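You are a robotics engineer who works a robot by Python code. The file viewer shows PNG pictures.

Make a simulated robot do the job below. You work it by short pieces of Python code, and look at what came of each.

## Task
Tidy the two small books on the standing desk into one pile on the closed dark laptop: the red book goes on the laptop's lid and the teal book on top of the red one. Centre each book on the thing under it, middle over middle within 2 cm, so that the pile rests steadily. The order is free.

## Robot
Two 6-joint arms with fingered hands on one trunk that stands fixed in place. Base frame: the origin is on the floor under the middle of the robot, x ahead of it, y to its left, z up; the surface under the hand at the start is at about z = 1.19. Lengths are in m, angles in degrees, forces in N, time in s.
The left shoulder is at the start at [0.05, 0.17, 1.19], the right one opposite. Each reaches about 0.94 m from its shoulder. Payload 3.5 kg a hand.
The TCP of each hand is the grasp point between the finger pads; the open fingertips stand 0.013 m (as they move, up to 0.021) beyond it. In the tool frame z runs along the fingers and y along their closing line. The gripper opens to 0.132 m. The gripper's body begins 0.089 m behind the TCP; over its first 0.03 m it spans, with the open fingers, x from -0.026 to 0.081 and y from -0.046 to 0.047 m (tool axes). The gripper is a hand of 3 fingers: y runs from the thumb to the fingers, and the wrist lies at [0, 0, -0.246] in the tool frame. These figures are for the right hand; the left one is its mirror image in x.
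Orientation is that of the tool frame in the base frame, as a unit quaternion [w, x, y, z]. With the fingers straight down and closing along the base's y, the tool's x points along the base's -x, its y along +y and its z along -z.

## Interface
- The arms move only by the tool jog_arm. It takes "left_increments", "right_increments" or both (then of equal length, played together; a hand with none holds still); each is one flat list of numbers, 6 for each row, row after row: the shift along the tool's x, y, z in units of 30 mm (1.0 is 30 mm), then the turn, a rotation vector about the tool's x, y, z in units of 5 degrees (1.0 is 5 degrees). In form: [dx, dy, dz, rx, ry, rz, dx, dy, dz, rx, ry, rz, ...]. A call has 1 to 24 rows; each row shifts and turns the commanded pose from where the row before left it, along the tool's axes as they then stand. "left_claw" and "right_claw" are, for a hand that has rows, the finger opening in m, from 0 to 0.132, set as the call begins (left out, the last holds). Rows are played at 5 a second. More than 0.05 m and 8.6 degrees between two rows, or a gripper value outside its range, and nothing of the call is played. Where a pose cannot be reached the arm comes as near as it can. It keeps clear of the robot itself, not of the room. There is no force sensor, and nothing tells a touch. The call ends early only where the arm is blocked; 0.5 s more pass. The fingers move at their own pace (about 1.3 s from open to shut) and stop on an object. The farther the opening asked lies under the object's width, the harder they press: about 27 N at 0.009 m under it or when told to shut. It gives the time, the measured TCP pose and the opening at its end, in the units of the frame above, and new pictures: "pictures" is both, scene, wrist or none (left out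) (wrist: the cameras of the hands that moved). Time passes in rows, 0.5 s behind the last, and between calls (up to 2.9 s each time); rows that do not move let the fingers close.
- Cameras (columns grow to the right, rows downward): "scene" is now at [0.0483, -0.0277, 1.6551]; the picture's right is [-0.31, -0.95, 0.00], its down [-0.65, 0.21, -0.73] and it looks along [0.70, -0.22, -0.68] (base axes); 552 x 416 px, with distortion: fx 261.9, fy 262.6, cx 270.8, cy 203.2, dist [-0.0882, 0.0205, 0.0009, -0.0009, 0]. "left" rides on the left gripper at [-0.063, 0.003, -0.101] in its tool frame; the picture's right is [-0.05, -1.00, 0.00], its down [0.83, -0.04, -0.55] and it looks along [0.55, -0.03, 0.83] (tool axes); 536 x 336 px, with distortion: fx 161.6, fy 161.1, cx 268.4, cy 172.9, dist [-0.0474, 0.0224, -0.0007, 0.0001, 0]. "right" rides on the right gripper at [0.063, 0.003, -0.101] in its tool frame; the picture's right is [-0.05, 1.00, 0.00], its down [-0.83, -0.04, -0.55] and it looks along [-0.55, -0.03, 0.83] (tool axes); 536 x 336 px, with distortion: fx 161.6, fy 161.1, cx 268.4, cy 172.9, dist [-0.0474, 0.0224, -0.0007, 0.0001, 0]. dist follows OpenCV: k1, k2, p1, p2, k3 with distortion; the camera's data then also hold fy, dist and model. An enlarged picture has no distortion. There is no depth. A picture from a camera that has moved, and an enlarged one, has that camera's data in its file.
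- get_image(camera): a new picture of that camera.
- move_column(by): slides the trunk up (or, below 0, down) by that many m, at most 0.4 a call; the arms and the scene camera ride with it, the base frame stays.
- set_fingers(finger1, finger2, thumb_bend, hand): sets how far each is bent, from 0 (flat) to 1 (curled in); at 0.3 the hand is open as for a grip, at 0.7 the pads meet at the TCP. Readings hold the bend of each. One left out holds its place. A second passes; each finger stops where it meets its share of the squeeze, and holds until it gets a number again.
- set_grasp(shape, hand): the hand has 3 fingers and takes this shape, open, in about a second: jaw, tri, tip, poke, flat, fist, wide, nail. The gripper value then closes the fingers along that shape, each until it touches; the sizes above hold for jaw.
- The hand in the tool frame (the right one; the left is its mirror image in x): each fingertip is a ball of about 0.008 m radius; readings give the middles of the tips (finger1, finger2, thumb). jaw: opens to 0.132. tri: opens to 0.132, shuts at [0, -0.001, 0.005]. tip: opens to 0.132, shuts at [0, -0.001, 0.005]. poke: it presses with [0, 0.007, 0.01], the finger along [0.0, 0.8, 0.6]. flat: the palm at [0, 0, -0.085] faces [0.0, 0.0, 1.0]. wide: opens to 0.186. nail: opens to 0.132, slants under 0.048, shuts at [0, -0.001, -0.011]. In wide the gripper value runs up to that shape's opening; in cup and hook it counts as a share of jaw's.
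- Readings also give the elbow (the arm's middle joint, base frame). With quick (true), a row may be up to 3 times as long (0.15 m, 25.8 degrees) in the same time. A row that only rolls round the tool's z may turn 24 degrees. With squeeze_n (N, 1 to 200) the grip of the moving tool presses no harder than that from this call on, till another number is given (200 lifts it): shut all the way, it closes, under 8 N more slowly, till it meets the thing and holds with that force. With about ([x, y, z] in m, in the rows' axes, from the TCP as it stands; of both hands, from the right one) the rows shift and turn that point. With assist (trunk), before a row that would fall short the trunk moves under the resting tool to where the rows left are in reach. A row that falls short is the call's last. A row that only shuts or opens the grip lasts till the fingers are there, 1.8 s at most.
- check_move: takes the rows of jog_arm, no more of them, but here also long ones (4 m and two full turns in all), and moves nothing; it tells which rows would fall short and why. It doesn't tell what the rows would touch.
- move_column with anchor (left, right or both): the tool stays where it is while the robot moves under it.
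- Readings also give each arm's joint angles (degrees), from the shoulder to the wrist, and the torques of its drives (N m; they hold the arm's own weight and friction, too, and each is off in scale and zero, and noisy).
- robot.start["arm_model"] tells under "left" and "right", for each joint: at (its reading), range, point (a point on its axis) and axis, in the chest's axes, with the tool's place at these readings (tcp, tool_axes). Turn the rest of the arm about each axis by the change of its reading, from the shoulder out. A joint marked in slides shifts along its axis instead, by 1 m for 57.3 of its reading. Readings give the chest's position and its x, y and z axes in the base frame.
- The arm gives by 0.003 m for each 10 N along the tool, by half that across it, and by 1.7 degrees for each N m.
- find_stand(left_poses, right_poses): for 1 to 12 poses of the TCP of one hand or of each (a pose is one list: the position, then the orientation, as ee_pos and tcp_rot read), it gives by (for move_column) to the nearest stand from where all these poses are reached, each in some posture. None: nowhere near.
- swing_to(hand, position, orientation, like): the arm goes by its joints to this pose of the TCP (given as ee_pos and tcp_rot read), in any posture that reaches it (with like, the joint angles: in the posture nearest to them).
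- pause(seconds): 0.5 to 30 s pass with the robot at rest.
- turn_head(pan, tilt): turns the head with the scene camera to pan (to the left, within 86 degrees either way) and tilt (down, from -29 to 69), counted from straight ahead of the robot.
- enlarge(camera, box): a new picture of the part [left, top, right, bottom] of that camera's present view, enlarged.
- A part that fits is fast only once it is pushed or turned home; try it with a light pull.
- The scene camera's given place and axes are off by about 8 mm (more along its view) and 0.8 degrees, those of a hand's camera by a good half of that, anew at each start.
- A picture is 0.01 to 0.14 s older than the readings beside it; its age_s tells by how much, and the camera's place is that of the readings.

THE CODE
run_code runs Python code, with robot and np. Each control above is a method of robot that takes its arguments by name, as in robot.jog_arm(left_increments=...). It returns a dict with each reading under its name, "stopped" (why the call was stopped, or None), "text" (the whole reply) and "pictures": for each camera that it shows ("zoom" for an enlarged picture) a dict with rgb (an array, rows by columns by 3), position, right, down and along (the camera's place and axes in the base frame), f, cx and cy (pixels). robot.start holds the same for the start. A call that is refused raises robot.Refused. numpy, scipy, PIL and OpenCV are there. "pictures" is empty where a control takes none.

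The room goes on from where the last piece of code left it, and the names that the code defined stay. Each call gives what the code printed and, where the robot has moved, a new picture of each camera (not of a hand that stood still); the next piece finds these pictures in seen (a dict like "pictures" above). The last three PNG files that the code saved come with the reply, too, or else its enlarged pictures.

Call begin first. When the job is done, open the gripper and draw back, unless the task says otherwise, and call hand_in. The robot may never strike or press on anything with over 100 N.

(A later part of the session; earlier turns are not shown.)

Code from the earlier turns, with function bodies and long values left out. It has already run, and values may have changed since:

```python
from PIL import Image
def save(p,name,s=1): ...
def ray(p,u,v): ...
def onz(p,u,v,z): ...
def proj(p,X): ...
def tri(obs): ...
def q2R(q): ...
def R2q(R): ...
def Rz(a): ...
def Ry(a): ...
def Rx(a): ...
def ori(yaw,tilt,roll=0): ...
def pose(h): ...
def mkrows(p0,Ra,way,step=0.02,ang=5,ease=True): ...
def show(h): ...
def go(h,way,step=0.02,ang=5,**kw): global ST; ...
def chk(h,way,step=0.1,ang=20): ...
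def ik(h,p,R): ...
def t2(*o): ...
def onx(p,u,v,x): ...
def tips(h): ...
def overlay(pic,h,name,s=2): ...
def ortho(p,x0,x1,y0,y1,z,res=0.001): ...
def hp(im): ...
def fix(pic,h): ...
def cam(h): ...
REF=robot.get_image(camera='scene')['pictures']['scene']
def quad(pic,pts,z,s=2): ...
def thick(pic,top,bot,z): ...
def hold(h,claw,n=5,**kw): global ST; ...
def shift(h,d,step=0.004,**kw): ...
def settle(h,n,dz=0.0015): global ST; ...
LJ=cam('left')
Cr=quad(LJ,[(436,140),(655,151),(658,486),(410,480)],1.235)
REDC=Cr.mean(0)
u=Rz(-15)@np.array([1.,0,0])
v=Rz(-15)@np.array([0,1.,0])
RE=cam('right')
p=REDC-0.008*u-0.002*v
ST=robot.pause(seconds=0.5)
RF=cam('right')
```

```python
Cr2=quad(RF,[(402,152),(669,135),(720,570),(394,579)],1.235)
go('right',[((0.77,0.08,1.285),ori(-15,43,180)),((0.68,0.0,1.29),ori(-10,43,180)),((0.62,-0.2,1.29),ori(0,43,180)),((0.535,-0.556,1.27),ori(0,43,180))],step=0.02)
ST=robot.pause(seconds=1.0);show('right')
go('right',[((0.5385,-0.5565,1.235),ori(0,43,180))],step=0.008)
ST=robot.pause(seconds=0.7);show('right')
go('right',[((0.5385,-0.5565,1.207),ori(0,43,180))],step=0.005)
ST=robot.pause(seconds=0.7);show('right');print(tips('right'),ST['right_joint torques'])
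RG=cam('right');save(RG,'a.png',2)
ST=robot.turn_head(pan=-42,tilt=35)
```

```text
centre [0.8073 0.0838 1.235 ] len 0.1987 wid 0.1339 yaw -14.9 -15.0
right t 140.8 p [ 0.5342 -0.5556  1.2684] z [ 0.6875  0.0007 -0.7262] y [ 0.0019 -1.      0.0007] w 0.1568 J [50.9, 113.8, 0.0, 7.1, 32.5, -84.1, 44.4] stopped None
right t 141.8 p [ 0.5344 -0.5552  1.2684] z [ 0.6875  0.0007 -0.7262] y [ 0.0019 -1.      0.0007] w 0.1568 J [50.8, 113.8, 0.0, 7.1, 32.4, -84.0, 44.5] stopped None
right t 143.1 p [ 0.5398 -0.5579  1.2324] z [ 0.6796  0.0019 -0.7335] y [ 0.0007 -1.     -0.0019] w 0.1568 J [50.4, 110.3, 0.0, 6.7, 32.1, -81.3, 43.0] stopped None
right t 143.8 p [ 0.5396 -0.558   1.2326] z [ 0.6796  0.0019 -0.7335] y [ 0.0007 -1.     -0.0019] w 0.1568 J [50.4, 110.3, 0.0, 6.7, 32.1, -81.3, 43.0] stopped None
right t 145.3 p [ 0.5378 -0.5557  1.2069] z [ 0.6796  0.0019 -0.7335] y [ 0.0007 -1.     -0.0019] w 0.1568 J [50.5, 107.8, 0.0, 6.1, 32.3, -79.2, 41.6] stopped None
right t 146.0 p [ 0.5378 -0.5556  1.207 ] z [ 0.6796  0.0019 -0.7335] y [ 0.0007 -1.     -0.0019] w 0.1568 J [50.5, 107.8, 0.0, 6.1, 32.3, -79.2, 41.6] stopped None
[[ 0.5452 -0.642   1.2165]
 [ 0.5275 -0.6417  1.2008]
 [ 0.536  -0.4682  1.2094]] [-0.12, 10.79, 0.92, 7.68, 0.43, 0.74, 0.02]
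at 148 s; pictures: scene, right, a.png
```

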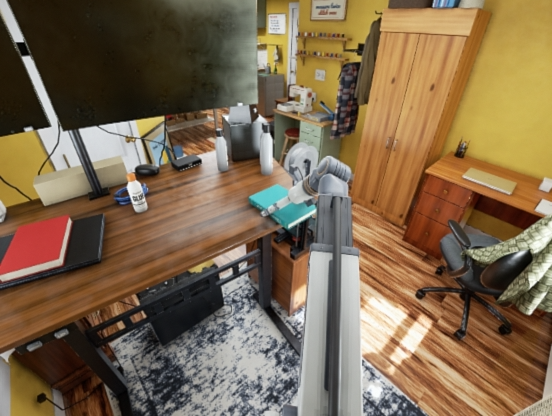

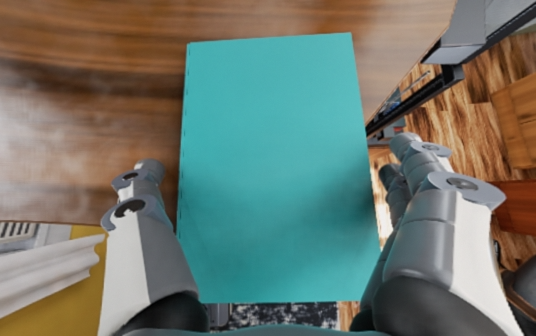

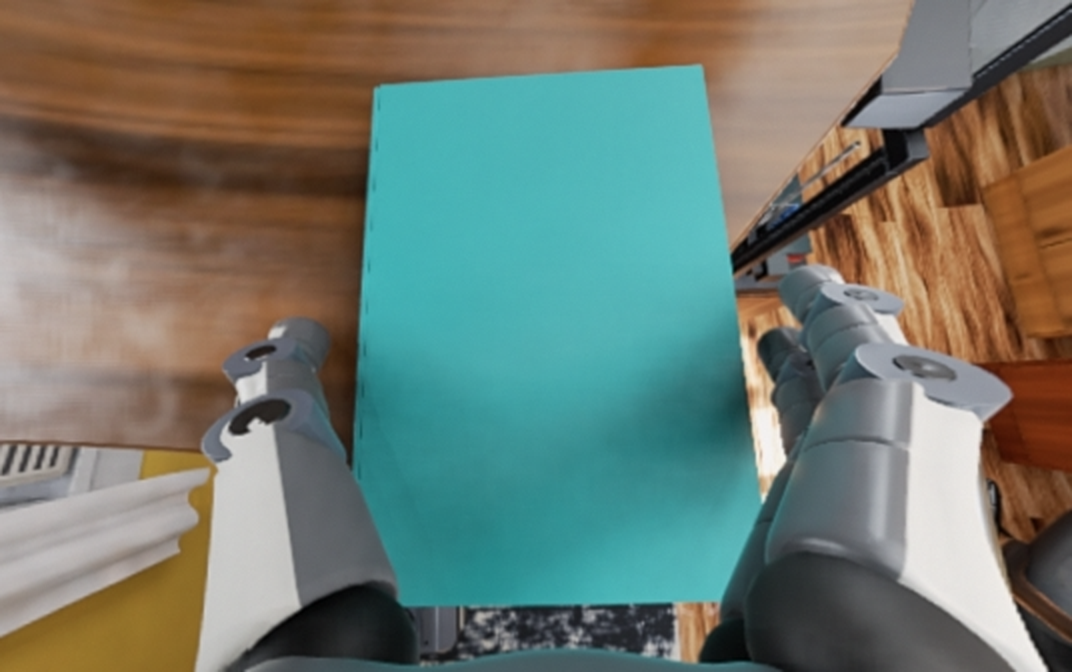

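```python
go('right',[((0.5385,-0.5562,1.2018),ori(0,43,180))],step=0.003)
hold('right',0.142);print(tips('right'))
hold('right',0.115,8);print(tips('right'))
GP=pose('right')
RH=cam('right');save(RH,'a.png',2)
c=proj(robot.get_image(camera='scene')['pictures']['scene'],[0.54,-0.54,1.21])[0]
save(robot.enlarge(camera='scene',box=[int(c[0]-46),int(c[1]-35),int(c[0]+46),int(c[1]+35)])['pictures']['zoom'],'b.png',1.5)
```

```text
right t 148.4 p [ 0.538  -0.557   1.2018] z [ 0.6829 -0.0052 -0.7305] y [-0.0052 -1.      0.0023] w 0.1568 J [50.3, 107.3, 0.0, 5.9, 32.1, -78.0, 41.6] stopped None
right t 150.3 p [ 0.5374 -0.5577  1.2034] z [ 0.6829 -0.0096 -0.7305] y [-0.0085 -0.9999  0.0052] w 0.1334 J [50.3, 107.4, 0.0, 5.9, 32.1, -78.1, 41.6] stopped None
 tips [[0.0127, 0.0731, 0.0048], [-0.0129, 0.0778, 0.0021], [-0.0004, -0.0767, 0.0025]] bend [0.3, 0.27, 0.3] tq [-0.89, 8.98, 1.08, 6.99, 0.2, 0.61, 0.11]
[[ 0.5493 -0.6309  1.2089]
 [ 0.5287 -0.6355  1.1935]
 [ 0.5395 -0.481   1.2009]]
right t 152.2 p [ 0.5366 -0.5572  1.2034] z [ 0.6829 -0.0096 -0.7305] y [-0.0085 -0.9999  0.0052] w 0.1295 J [50.3, 107.4, 0.0, 5.9, 32.1, -78.2, 41.7] stopped None
 tips [[0.0125, 0.0704, 0.0062], [-0.0124, 0.0741, 0.0041], [0.0004, -0.0738, 0.0038]] bend [0.32, 0.3, 0.31] tq [-1.65, 8.53, 1.29, 6.68, 0.15, 0.42, 0.09]
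[[ 0.5494 -0.6277  1.2078]
 [ 0.5297 -0.6313  1.1923]
 [ 0.5401 -0.4834  1.2005]]
at 152 s; pictures: scene, right, a.png, b.png
```

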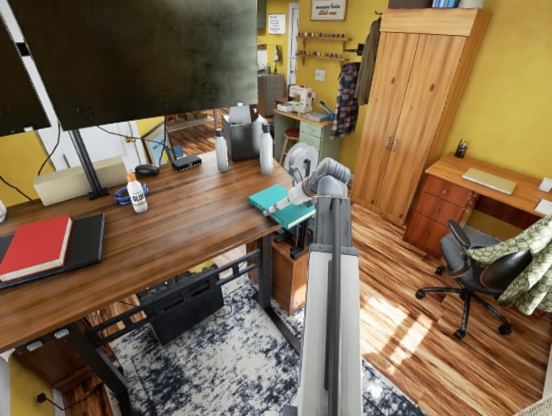

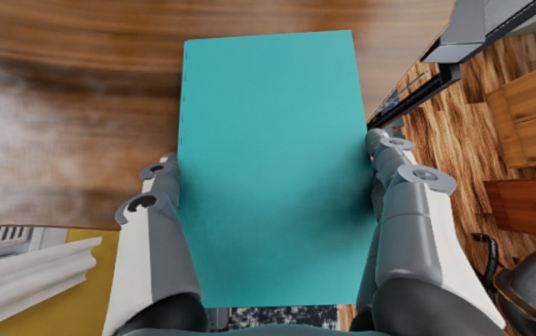

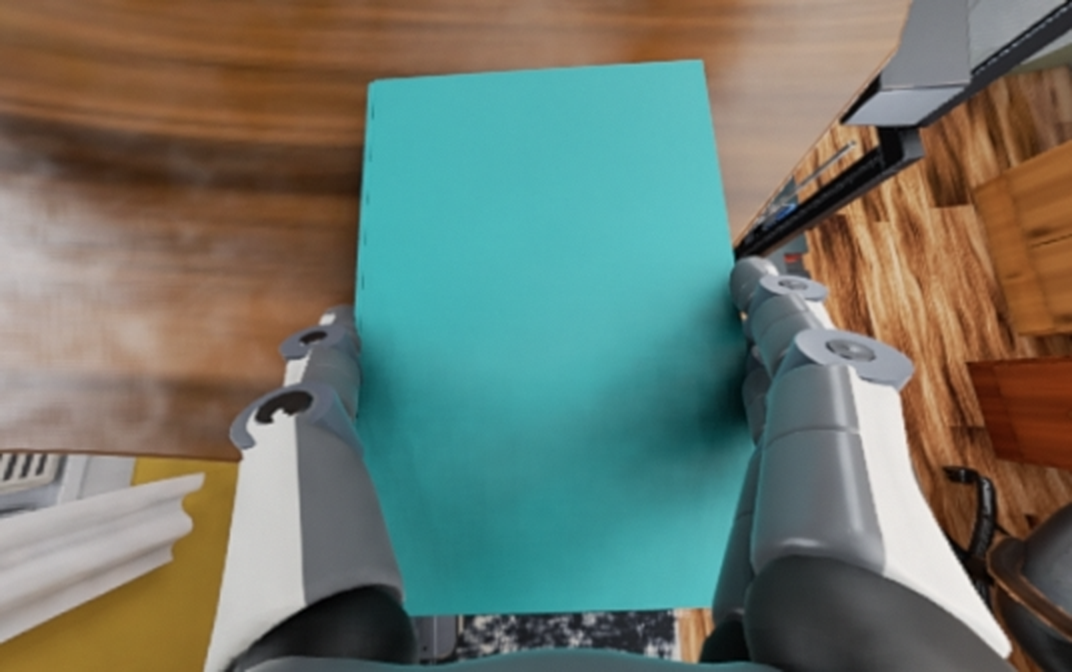

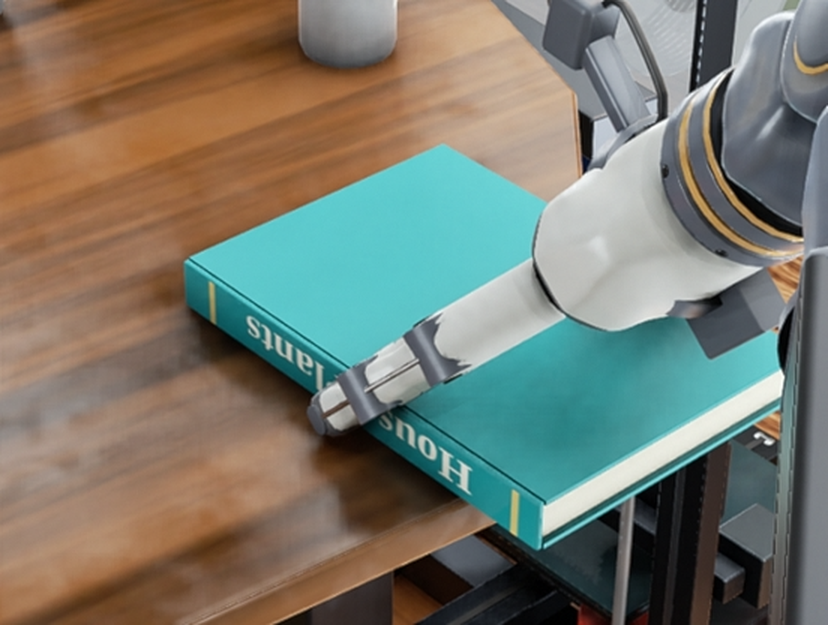

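```python
shift('right',[0,0,0.012],0.002)
ST=robot.pause(seconds=1.5);show('right');print(ST['right_fingertips'],ST['right_joint torques'])
RI=cam('right');save(RI,'a.png',2)
save(robot.enlarge(camera='scene',box=[int(c[0]-46),int(c[1]-35),int(c[0]+46),int(c[1]+35)])['pictures']['zoom'],'b.png',1.5)
```

```text
right t 153.9 p [ 0.5387 -0.5592  1.2159] z [ 0.6815 -0.0122 -0.7317] y [-0.0111 -0.9999  0.0064] w 0.1298 J [50.5, 108.5, 0.0, 6.2, 32.0, -79.2, 42.2] stopped None
right t 155.4 p [ 0.5387 -0.5592  1.2158] z [ 0.6828 -0.0104 -0.7305] y [-0.0104 -0.9999  0.0045] w 0.1302 J [50.5, 108.5, 0.0, 6.1, 32.0, -79.2, 42.2] stopped None
[[0.0125, 0.0704, 0.0062], [-0.0124, 0.0741, 0.0041], [-0.0001, -0.073, 0.0044]] [-0.58, 12.78, 1.18, 9.15, 0.97, 1.25, 0.01]
at 155 s; pictures: scene, right, a.png, b.png
```

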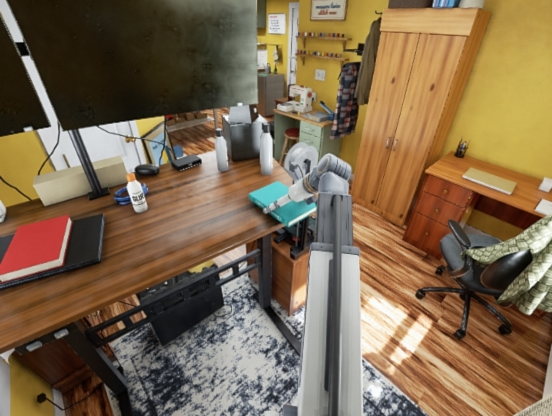

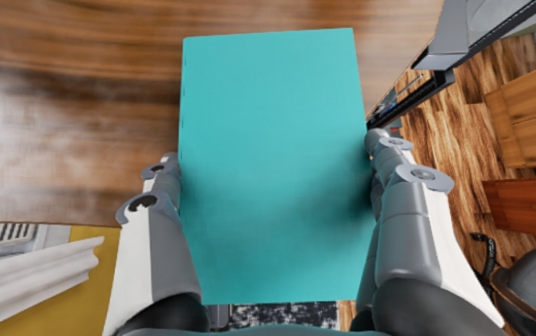

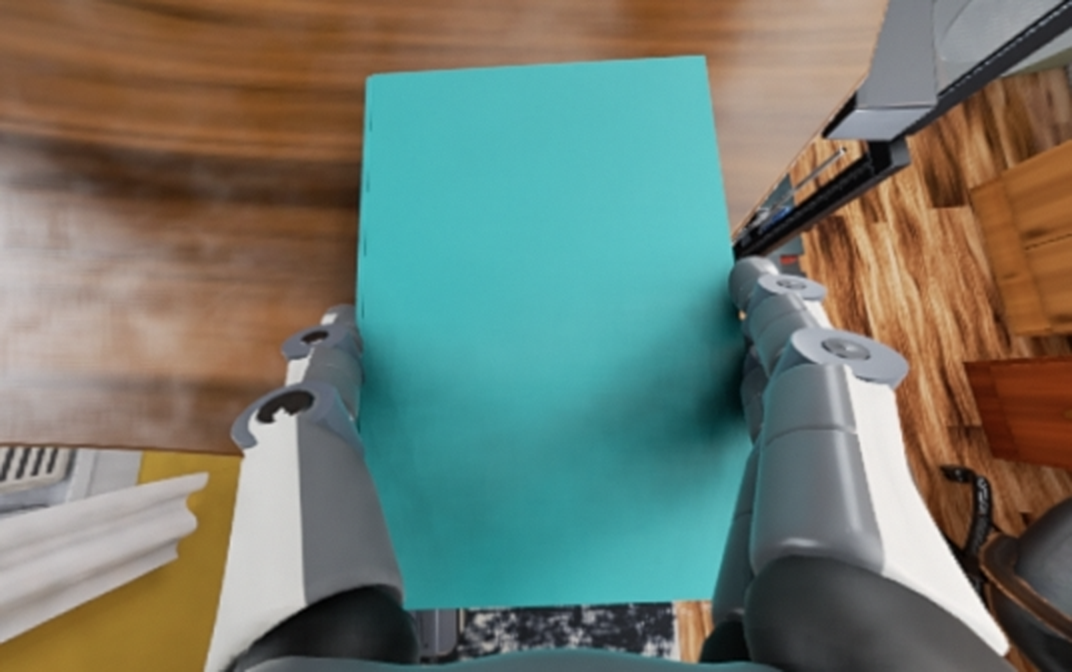

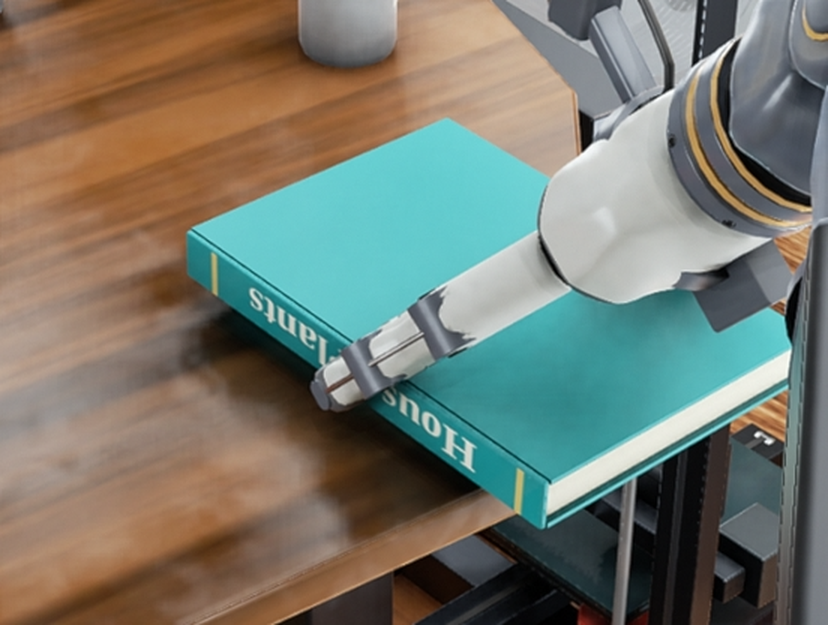

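```python
go('right',[((0.545,-0.545,1.228),ori(0,43,180)),((0.59,-0.42,1.235),ori(0,43,180)),((0.62,-0.2,1.245),ori(0,43,180))],step=0.01,ang=2)
ST=robot.turn_head(pan=0,tilt=35);show('right');print(ST['right_fingertips'])
RJ=cam('right');save(RJ,'a.png',2)
```

```text
right t 164.5 p [ 0.6169 -0.1984  1.2464] z [ 0.6829  0.0067 -0.7305] y [ 0.0089 -1.     -0.0008] w 0.1291 J [4.3, 116.5, 0.0, 1.4, 3.5, -73.4, 85.6] stopped None
right t 166.0 p [ 0.6169 -0.1986  1.2463] z [ 0.6829  0.0085 -0.7305] y [ 0.0096 -0.9999 -0.0026] w 0.1292 J [4.4, 116.5, 0.0, 1.4, 3.6, -73.4, 85.5] stopped None
[[0.0125, 0.0704, 0.0062], [-0.0124, 0.0736, 0.0035], [-0.0001, -0.073, 0.0044]]
at 166 s; pictures: scene, right, a.png
```

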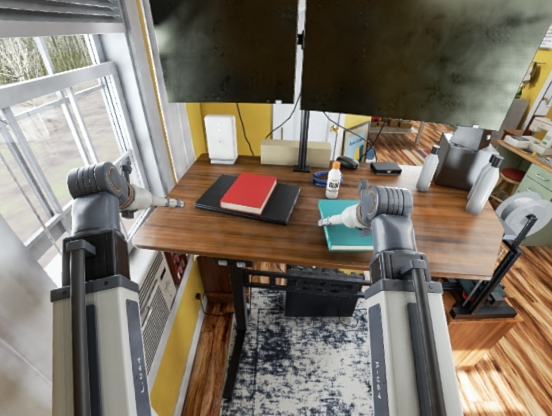

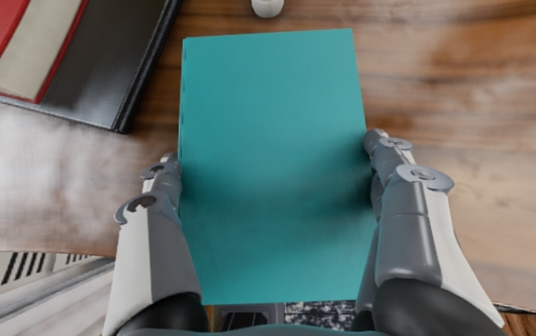

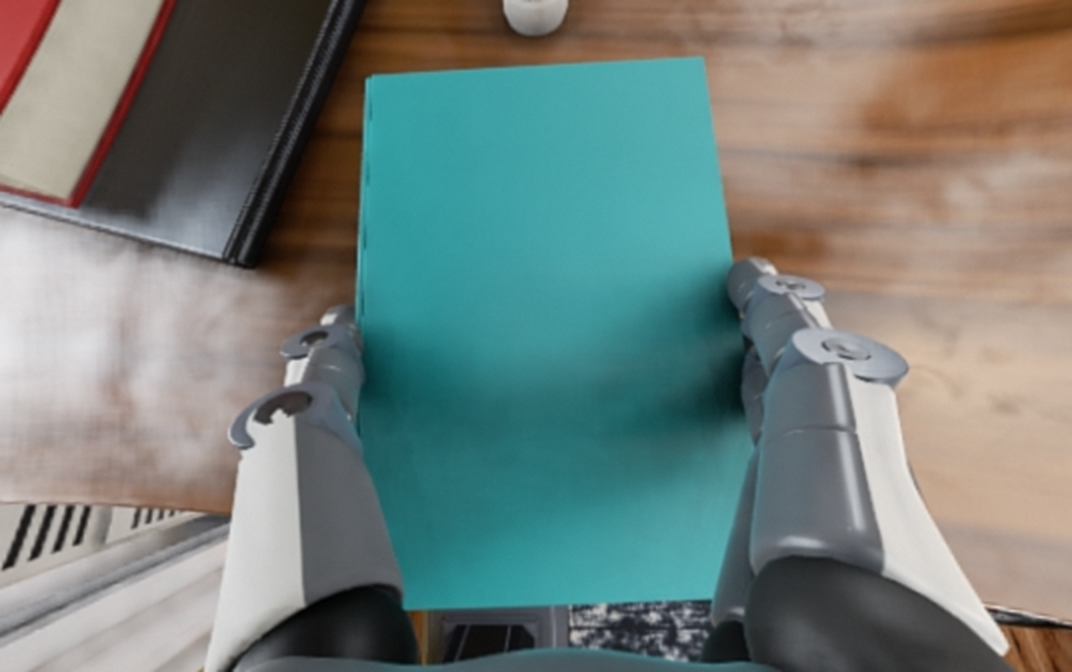

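```python
Rf=ori(-15,42.5,180)
go('right',[((0.63,-0.12,1.272),ori(-2,43,180)),((0.71,0.03,1.272),ori(-12,43,180)),((0.78,0.075,1.268),Rf),((0.7988,0.083,1.264),Rf)],step=0.012,ang=2.5)
ST=robot.pause(seconds=0.5);show('right');print(ST['right_fingertips'],ST['right_joint torques'])
RK=cam('right');save(RK,'a.png',2)
save(robot.enlarge(camera='scene',box=[195,155,315,245])['pictures']['zoom'],'b.png',1.5)
save(robot.enlarge(camera='left',box=[340,0,536,150])['pictures']['zoom'],'c.png',1.5)
```

```text
right t 173.9 p [0.7999 0.0839 1.2624] z [ 0.6522 -0.1733 -0.738 ] y [-0.2604 -0.9655 -0.0033] w 0.1292 J [-26.7, 108.4, 0.0, 15.6, -27.4, -75.6, 130.8] stopped None
right t 174.4 p [0.7997 0.0834 1.2625] z [ 0.6544 -0.1691 -0.737 ] y [-0.2571 -0.9664 -0.0065] w 0.1292 J [-26.6, 108.4, 0.0, 15.6, -27.4, -75.5, 130.7] stopped None
[[0.0125, 0.0704, 0.0062], [-0.0124, 0.0736, 0.0035], [-0.0001, -0.073, 0.0044]] [-0.59, 17.53, 1.06, 8.93, -0.88, 1.34, 0.08]
at 174 s; pictures: scene, right, left, a.png, b.png, c.png
```

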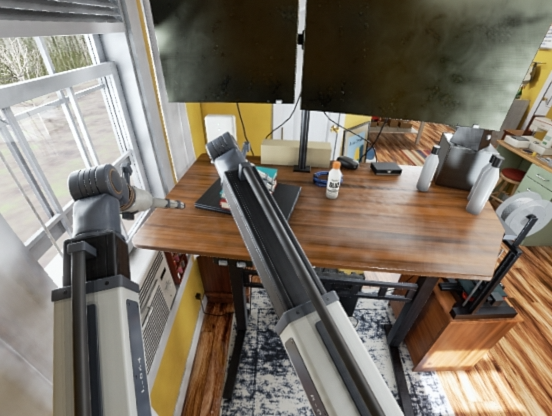

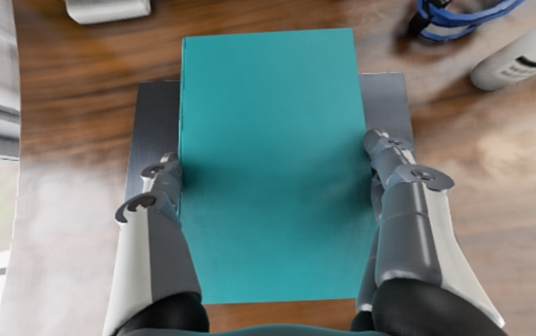

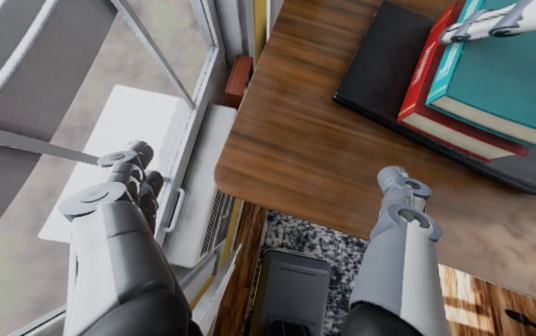

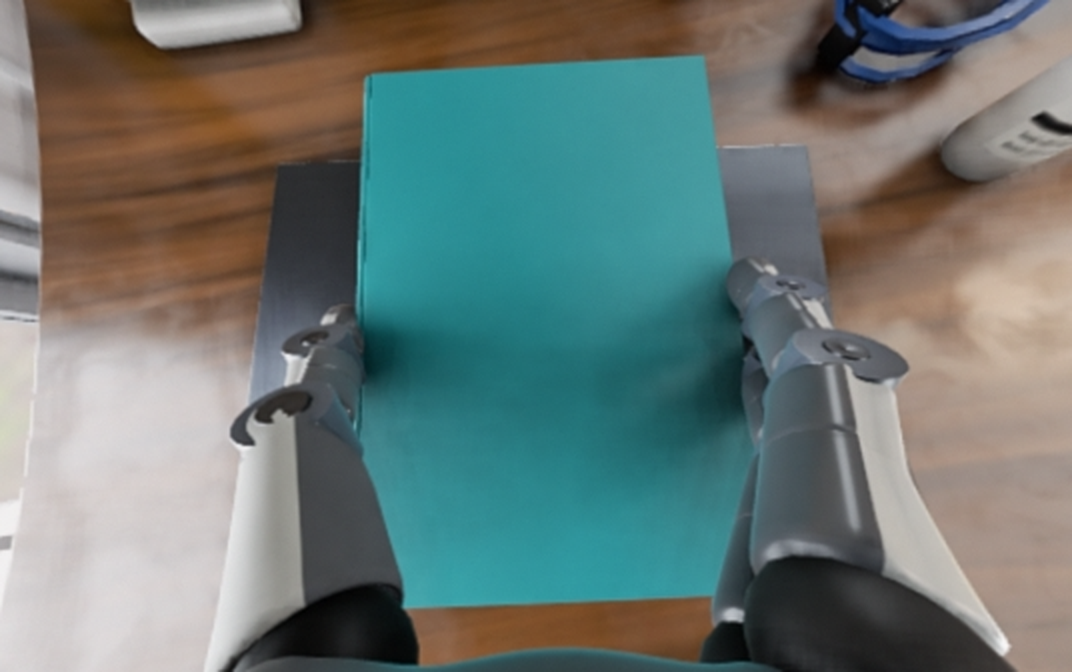

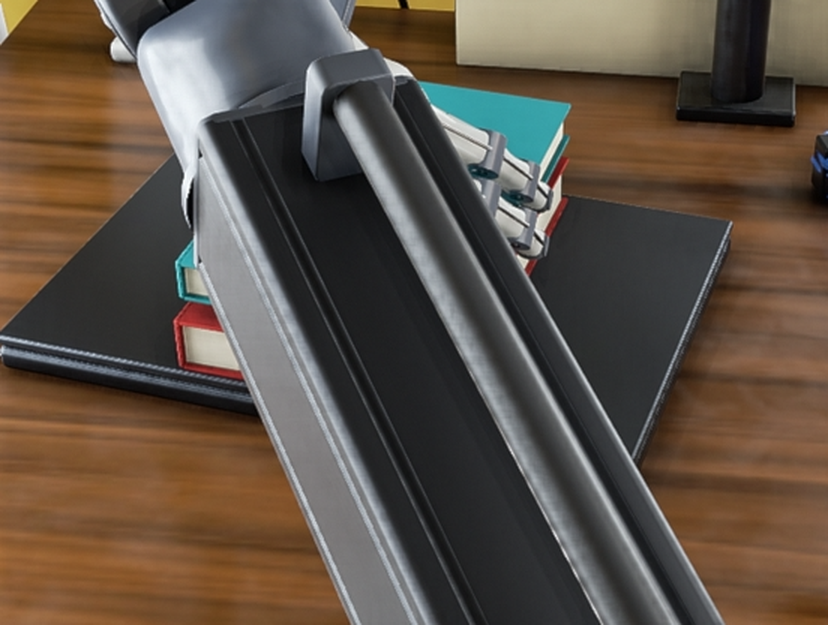

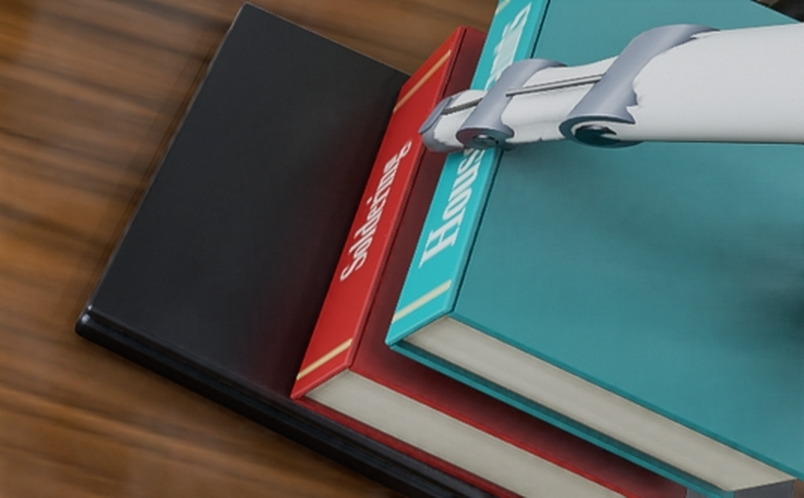

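```python
shift('right',np.array([0,0,-0.008])-0.001*v,0.002)
settle('right',4)
save(robot.enlarge(camera='scene',box=[195,155,315,245])['pictures']['zoom'],'b.png',1.5)
save(robot.enlarge(camera='left',box=[340,0,536,170])['pictures']['zoom'],'c.png',1.5)
```

```text
right t 175.6 p [0.7994 0.0817 1.2569] z [ 0.6544 -0.1691 -0.737 ] y [-0.2571 -0.9664 -0.0065] w 0.1292 J [-26.6, 107.9, 0.0, 15.5, -27.4, -75.0, 130.9] stopped None
[0.8015, 0.0826, 1.2554] [ 0.654 -0.169 -0.737] [-0.59, 16.68, 1.41, 9.0, -0.76, 1.22, 0.06] 0.1292
[0.8009, 0.0828, 1.2541] [ 0.652 -0.173 -0.738] [-0.52, 16.53, 1.0, 7.95, -0.86, 1.04, 0.12] 0.1292
[0.8008, 0.0829, 1.254] [ 0.649 -0.172 -0.741] [-1.66, 16.03, 1.54, 7.48, -0.58, 1.14, 0.25] 0.1292
[0.8001, 0.0822, 1.2535] [ 0.652 -0.176 -0.738] [-1.21, 14.06, 1.26, 6.34, -0.19, 0.64, 0.21] 0.1292
at 177 s; pictures: scene, right, b.png, c.png
```

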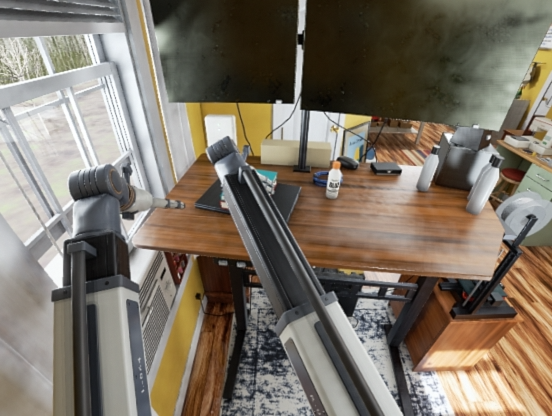

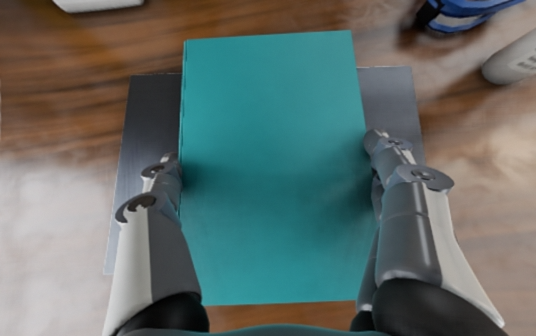

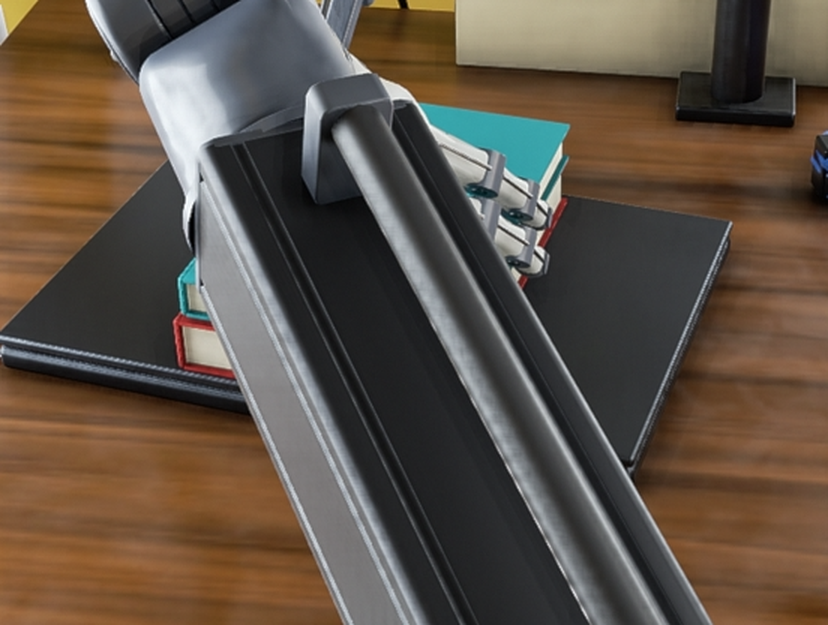

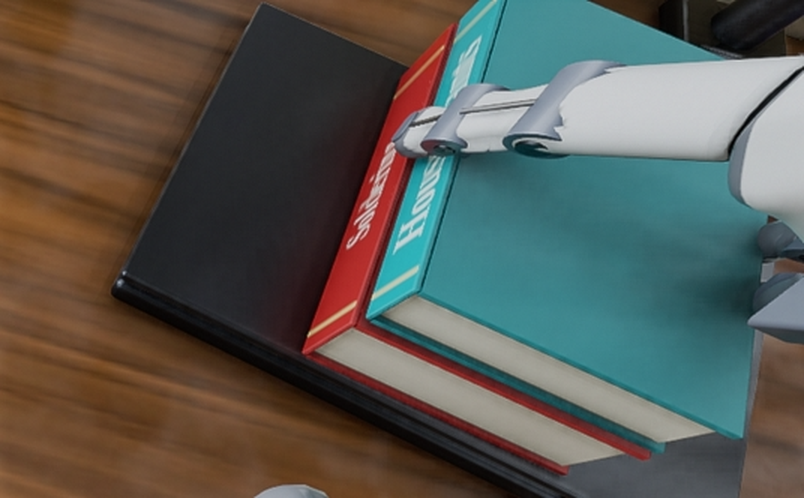

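```python
hold('right',0.165,7)
way=[((0.785,0.082,1.275),ori(-15,44,180)),((0.755,0.08,1.315),ori(-15,47,180))]
for p,R in way: print(ik('right',p,R))
go('right',way,step=0.008)
ST=robot.pause(seconds=0.7)
RL=cam('right');save(RL,'a.png',2)
```

```text
right t 180.7 p [0.8012 0.0834 1.2508] z [ 0.6511 -0.1714 -0.7394] y [-0.2598 -0.9657 -0.0049] w 0.1626 J [-26.6, 107.3, 0.0, 15.4, -27.5, -74.6, 131.2] stopped None
 tips [[0.0116, 0.0897, -0.0047], [-0.0113, 0.0905, -0.006], [0.0004, -0.0918, -0.0058]] bend [0.15, 0.14, 0.05] tq [-0.4, 15.13, 1.01, 7.02, -0.39, 0.91, 0.07]
{'L': np.float64(0.684), 'yaw': np.float64(27.4), 'pitch': np.float64(19.7), 'wrist': np.float64(76.1)}
{'L': np.float64(0.663), 'yaw': np.float64(29.1), 'pitch': np.float64(23.2), 'wrist': np.float64(77.6)}
right t 183.3 p [0.7551 0.0792 1.3137] z [ 0.7052 -0.1927 -0.6823] y [-0.2637 -0.9646 -0.    ] w 0.1626 J [-29.2, 112.8, 0.0, 13.7, -31.6, -77.5, 131.5] stopped None
at 184 s; pictures: scene, right, left, a.png
```

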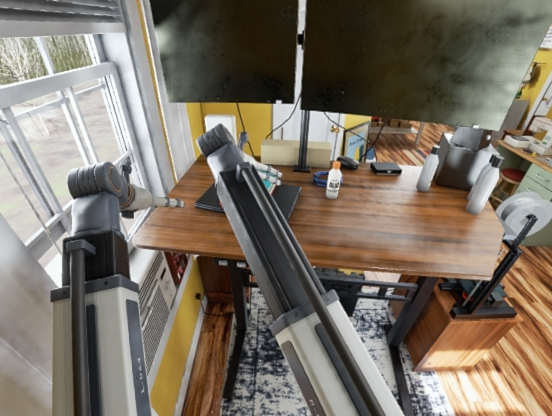

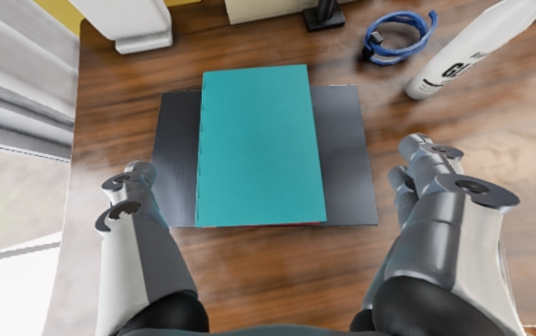

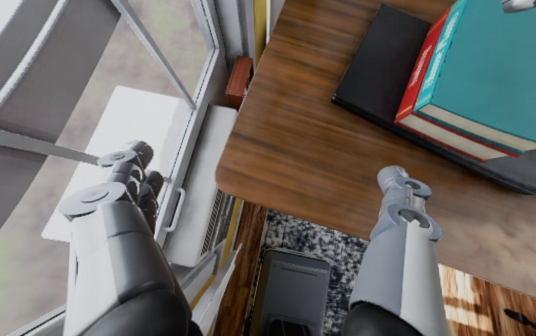

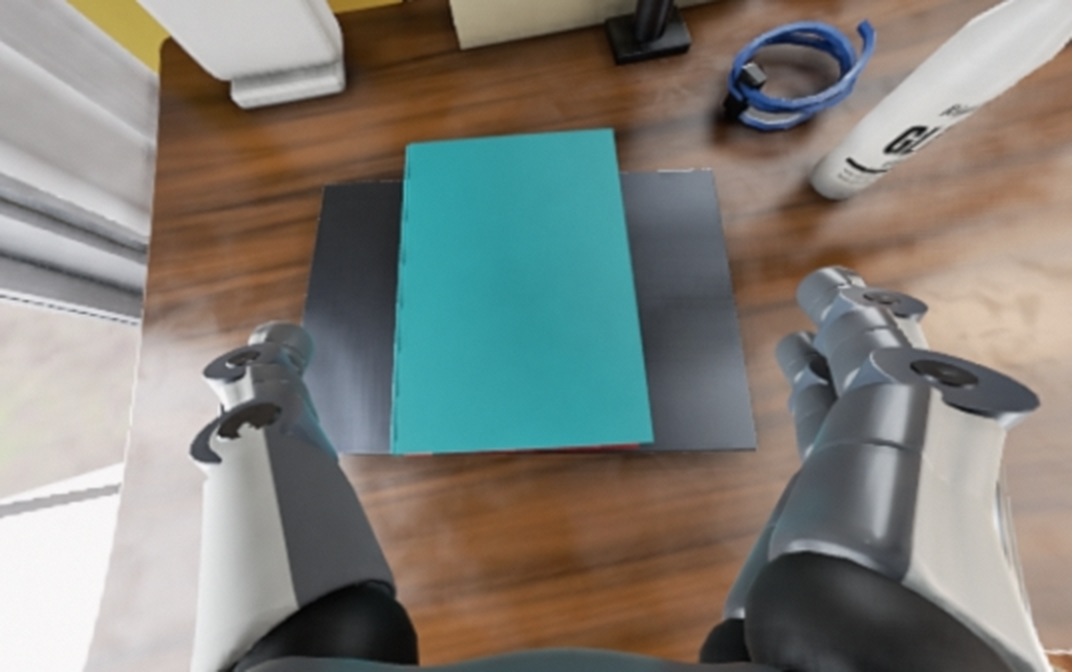

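```python
Ct2=quad(RL,[(406,143),(613,128),(653,442),(392,453)],1.2555)
a,b,c_=[onz(RL,x/2-.25,y/2-.25,1.2095) for x,y in [(324,185),(711,169),(756,448)]]
print('lid',a,b,c_,'centre',(a+c_)/2)
go('right',[((0.62,0.0,1.33),ori(-5,47,180)),((0.56,-0.3,1.34),ori(-10,45,180)),((0.42,-0.58,1.34),ori(-40,45,180))],step=0.02)
ST=robot.pause(seconds=3)
END=robot.get_image(camera='scene')['pictures']['scene']
im=np.hstack([np.asarray(REF['rgb'])[90:300,120:552],]);im2=np.asarray(END['rgb'])[90:300,120:552]
Image.fromarray(np.vstack([im,im2]).astype(np.uint8)).resize((1296,1260),Image.LANCZOS).save('a.png')
ZE=robot.enlarge(camera='scene',box=[188,150,308,240])['pictures']['zoom'];save(ZE,'b.png',2)
```

```text
centre [0.8079 0.0823 1.2555] len 0.1922 wid 0.1324 yaw -14.3 -14.7
lid [0.9543 0.2054 1.2095] [ 0.8668 -0.0898  1.2095] [ 0.668  -0.03    1.2095] centre [0.8111 0.0877 1.2095]
right t 193.4 p [ 0.4205 -0.5825  1.3411] z [ 0.547  -0.4532 -0.7038] y [-0.6366 -0.7712  0.0018] w 0.1626 J [52.0, 127.1, 0.0, 3.3, 8.8, -82.6, 80.0] stopped None
at 196 s; pictures: scene, right, a.png, b.png
```

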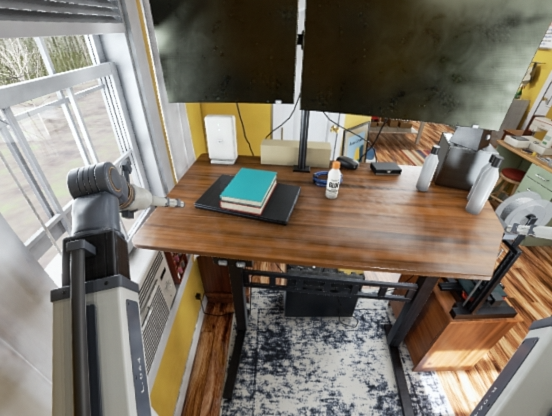

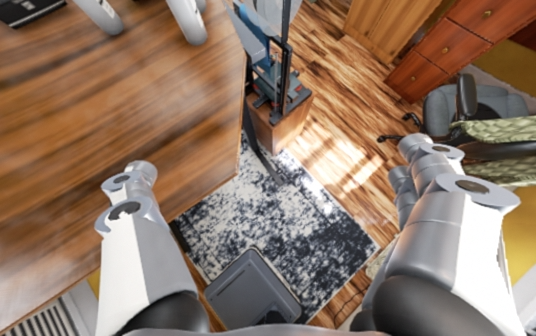

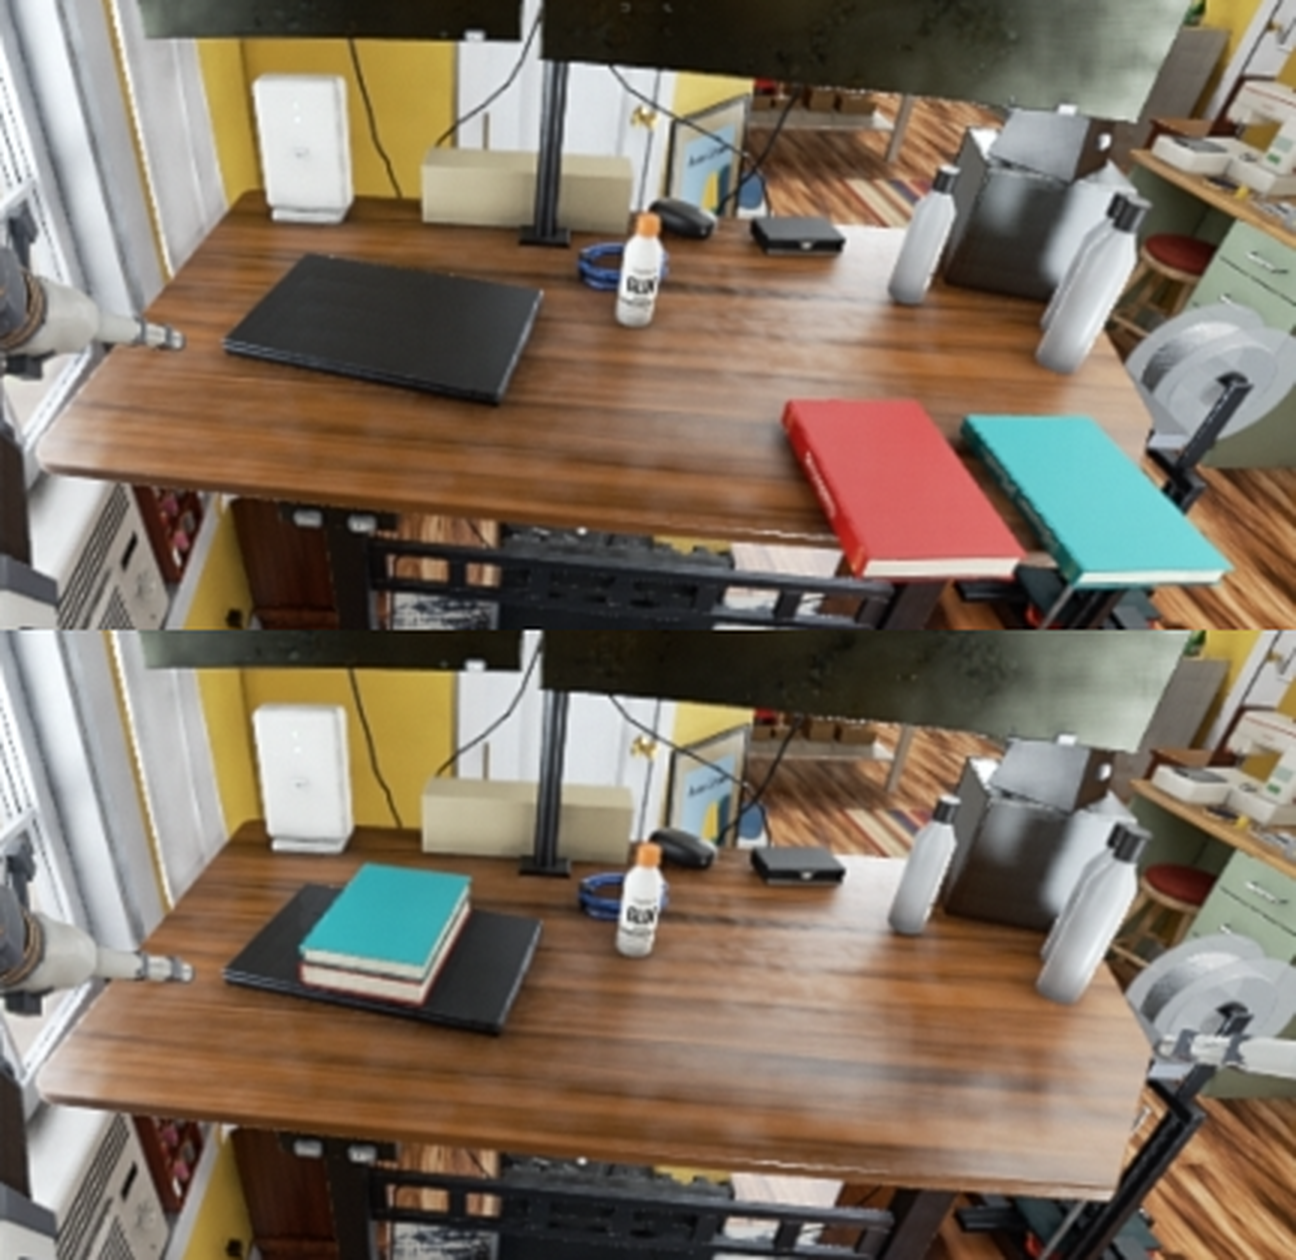

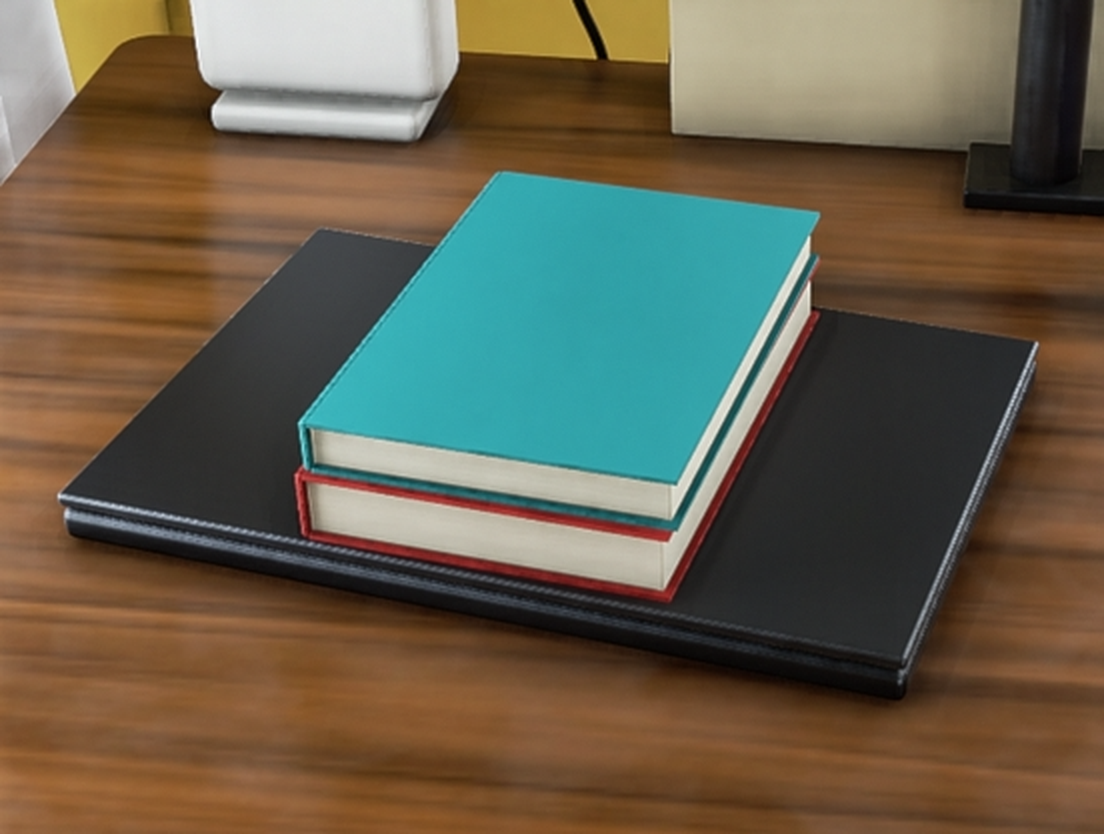

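Request:
hand_in()

```text
Handed in.
```

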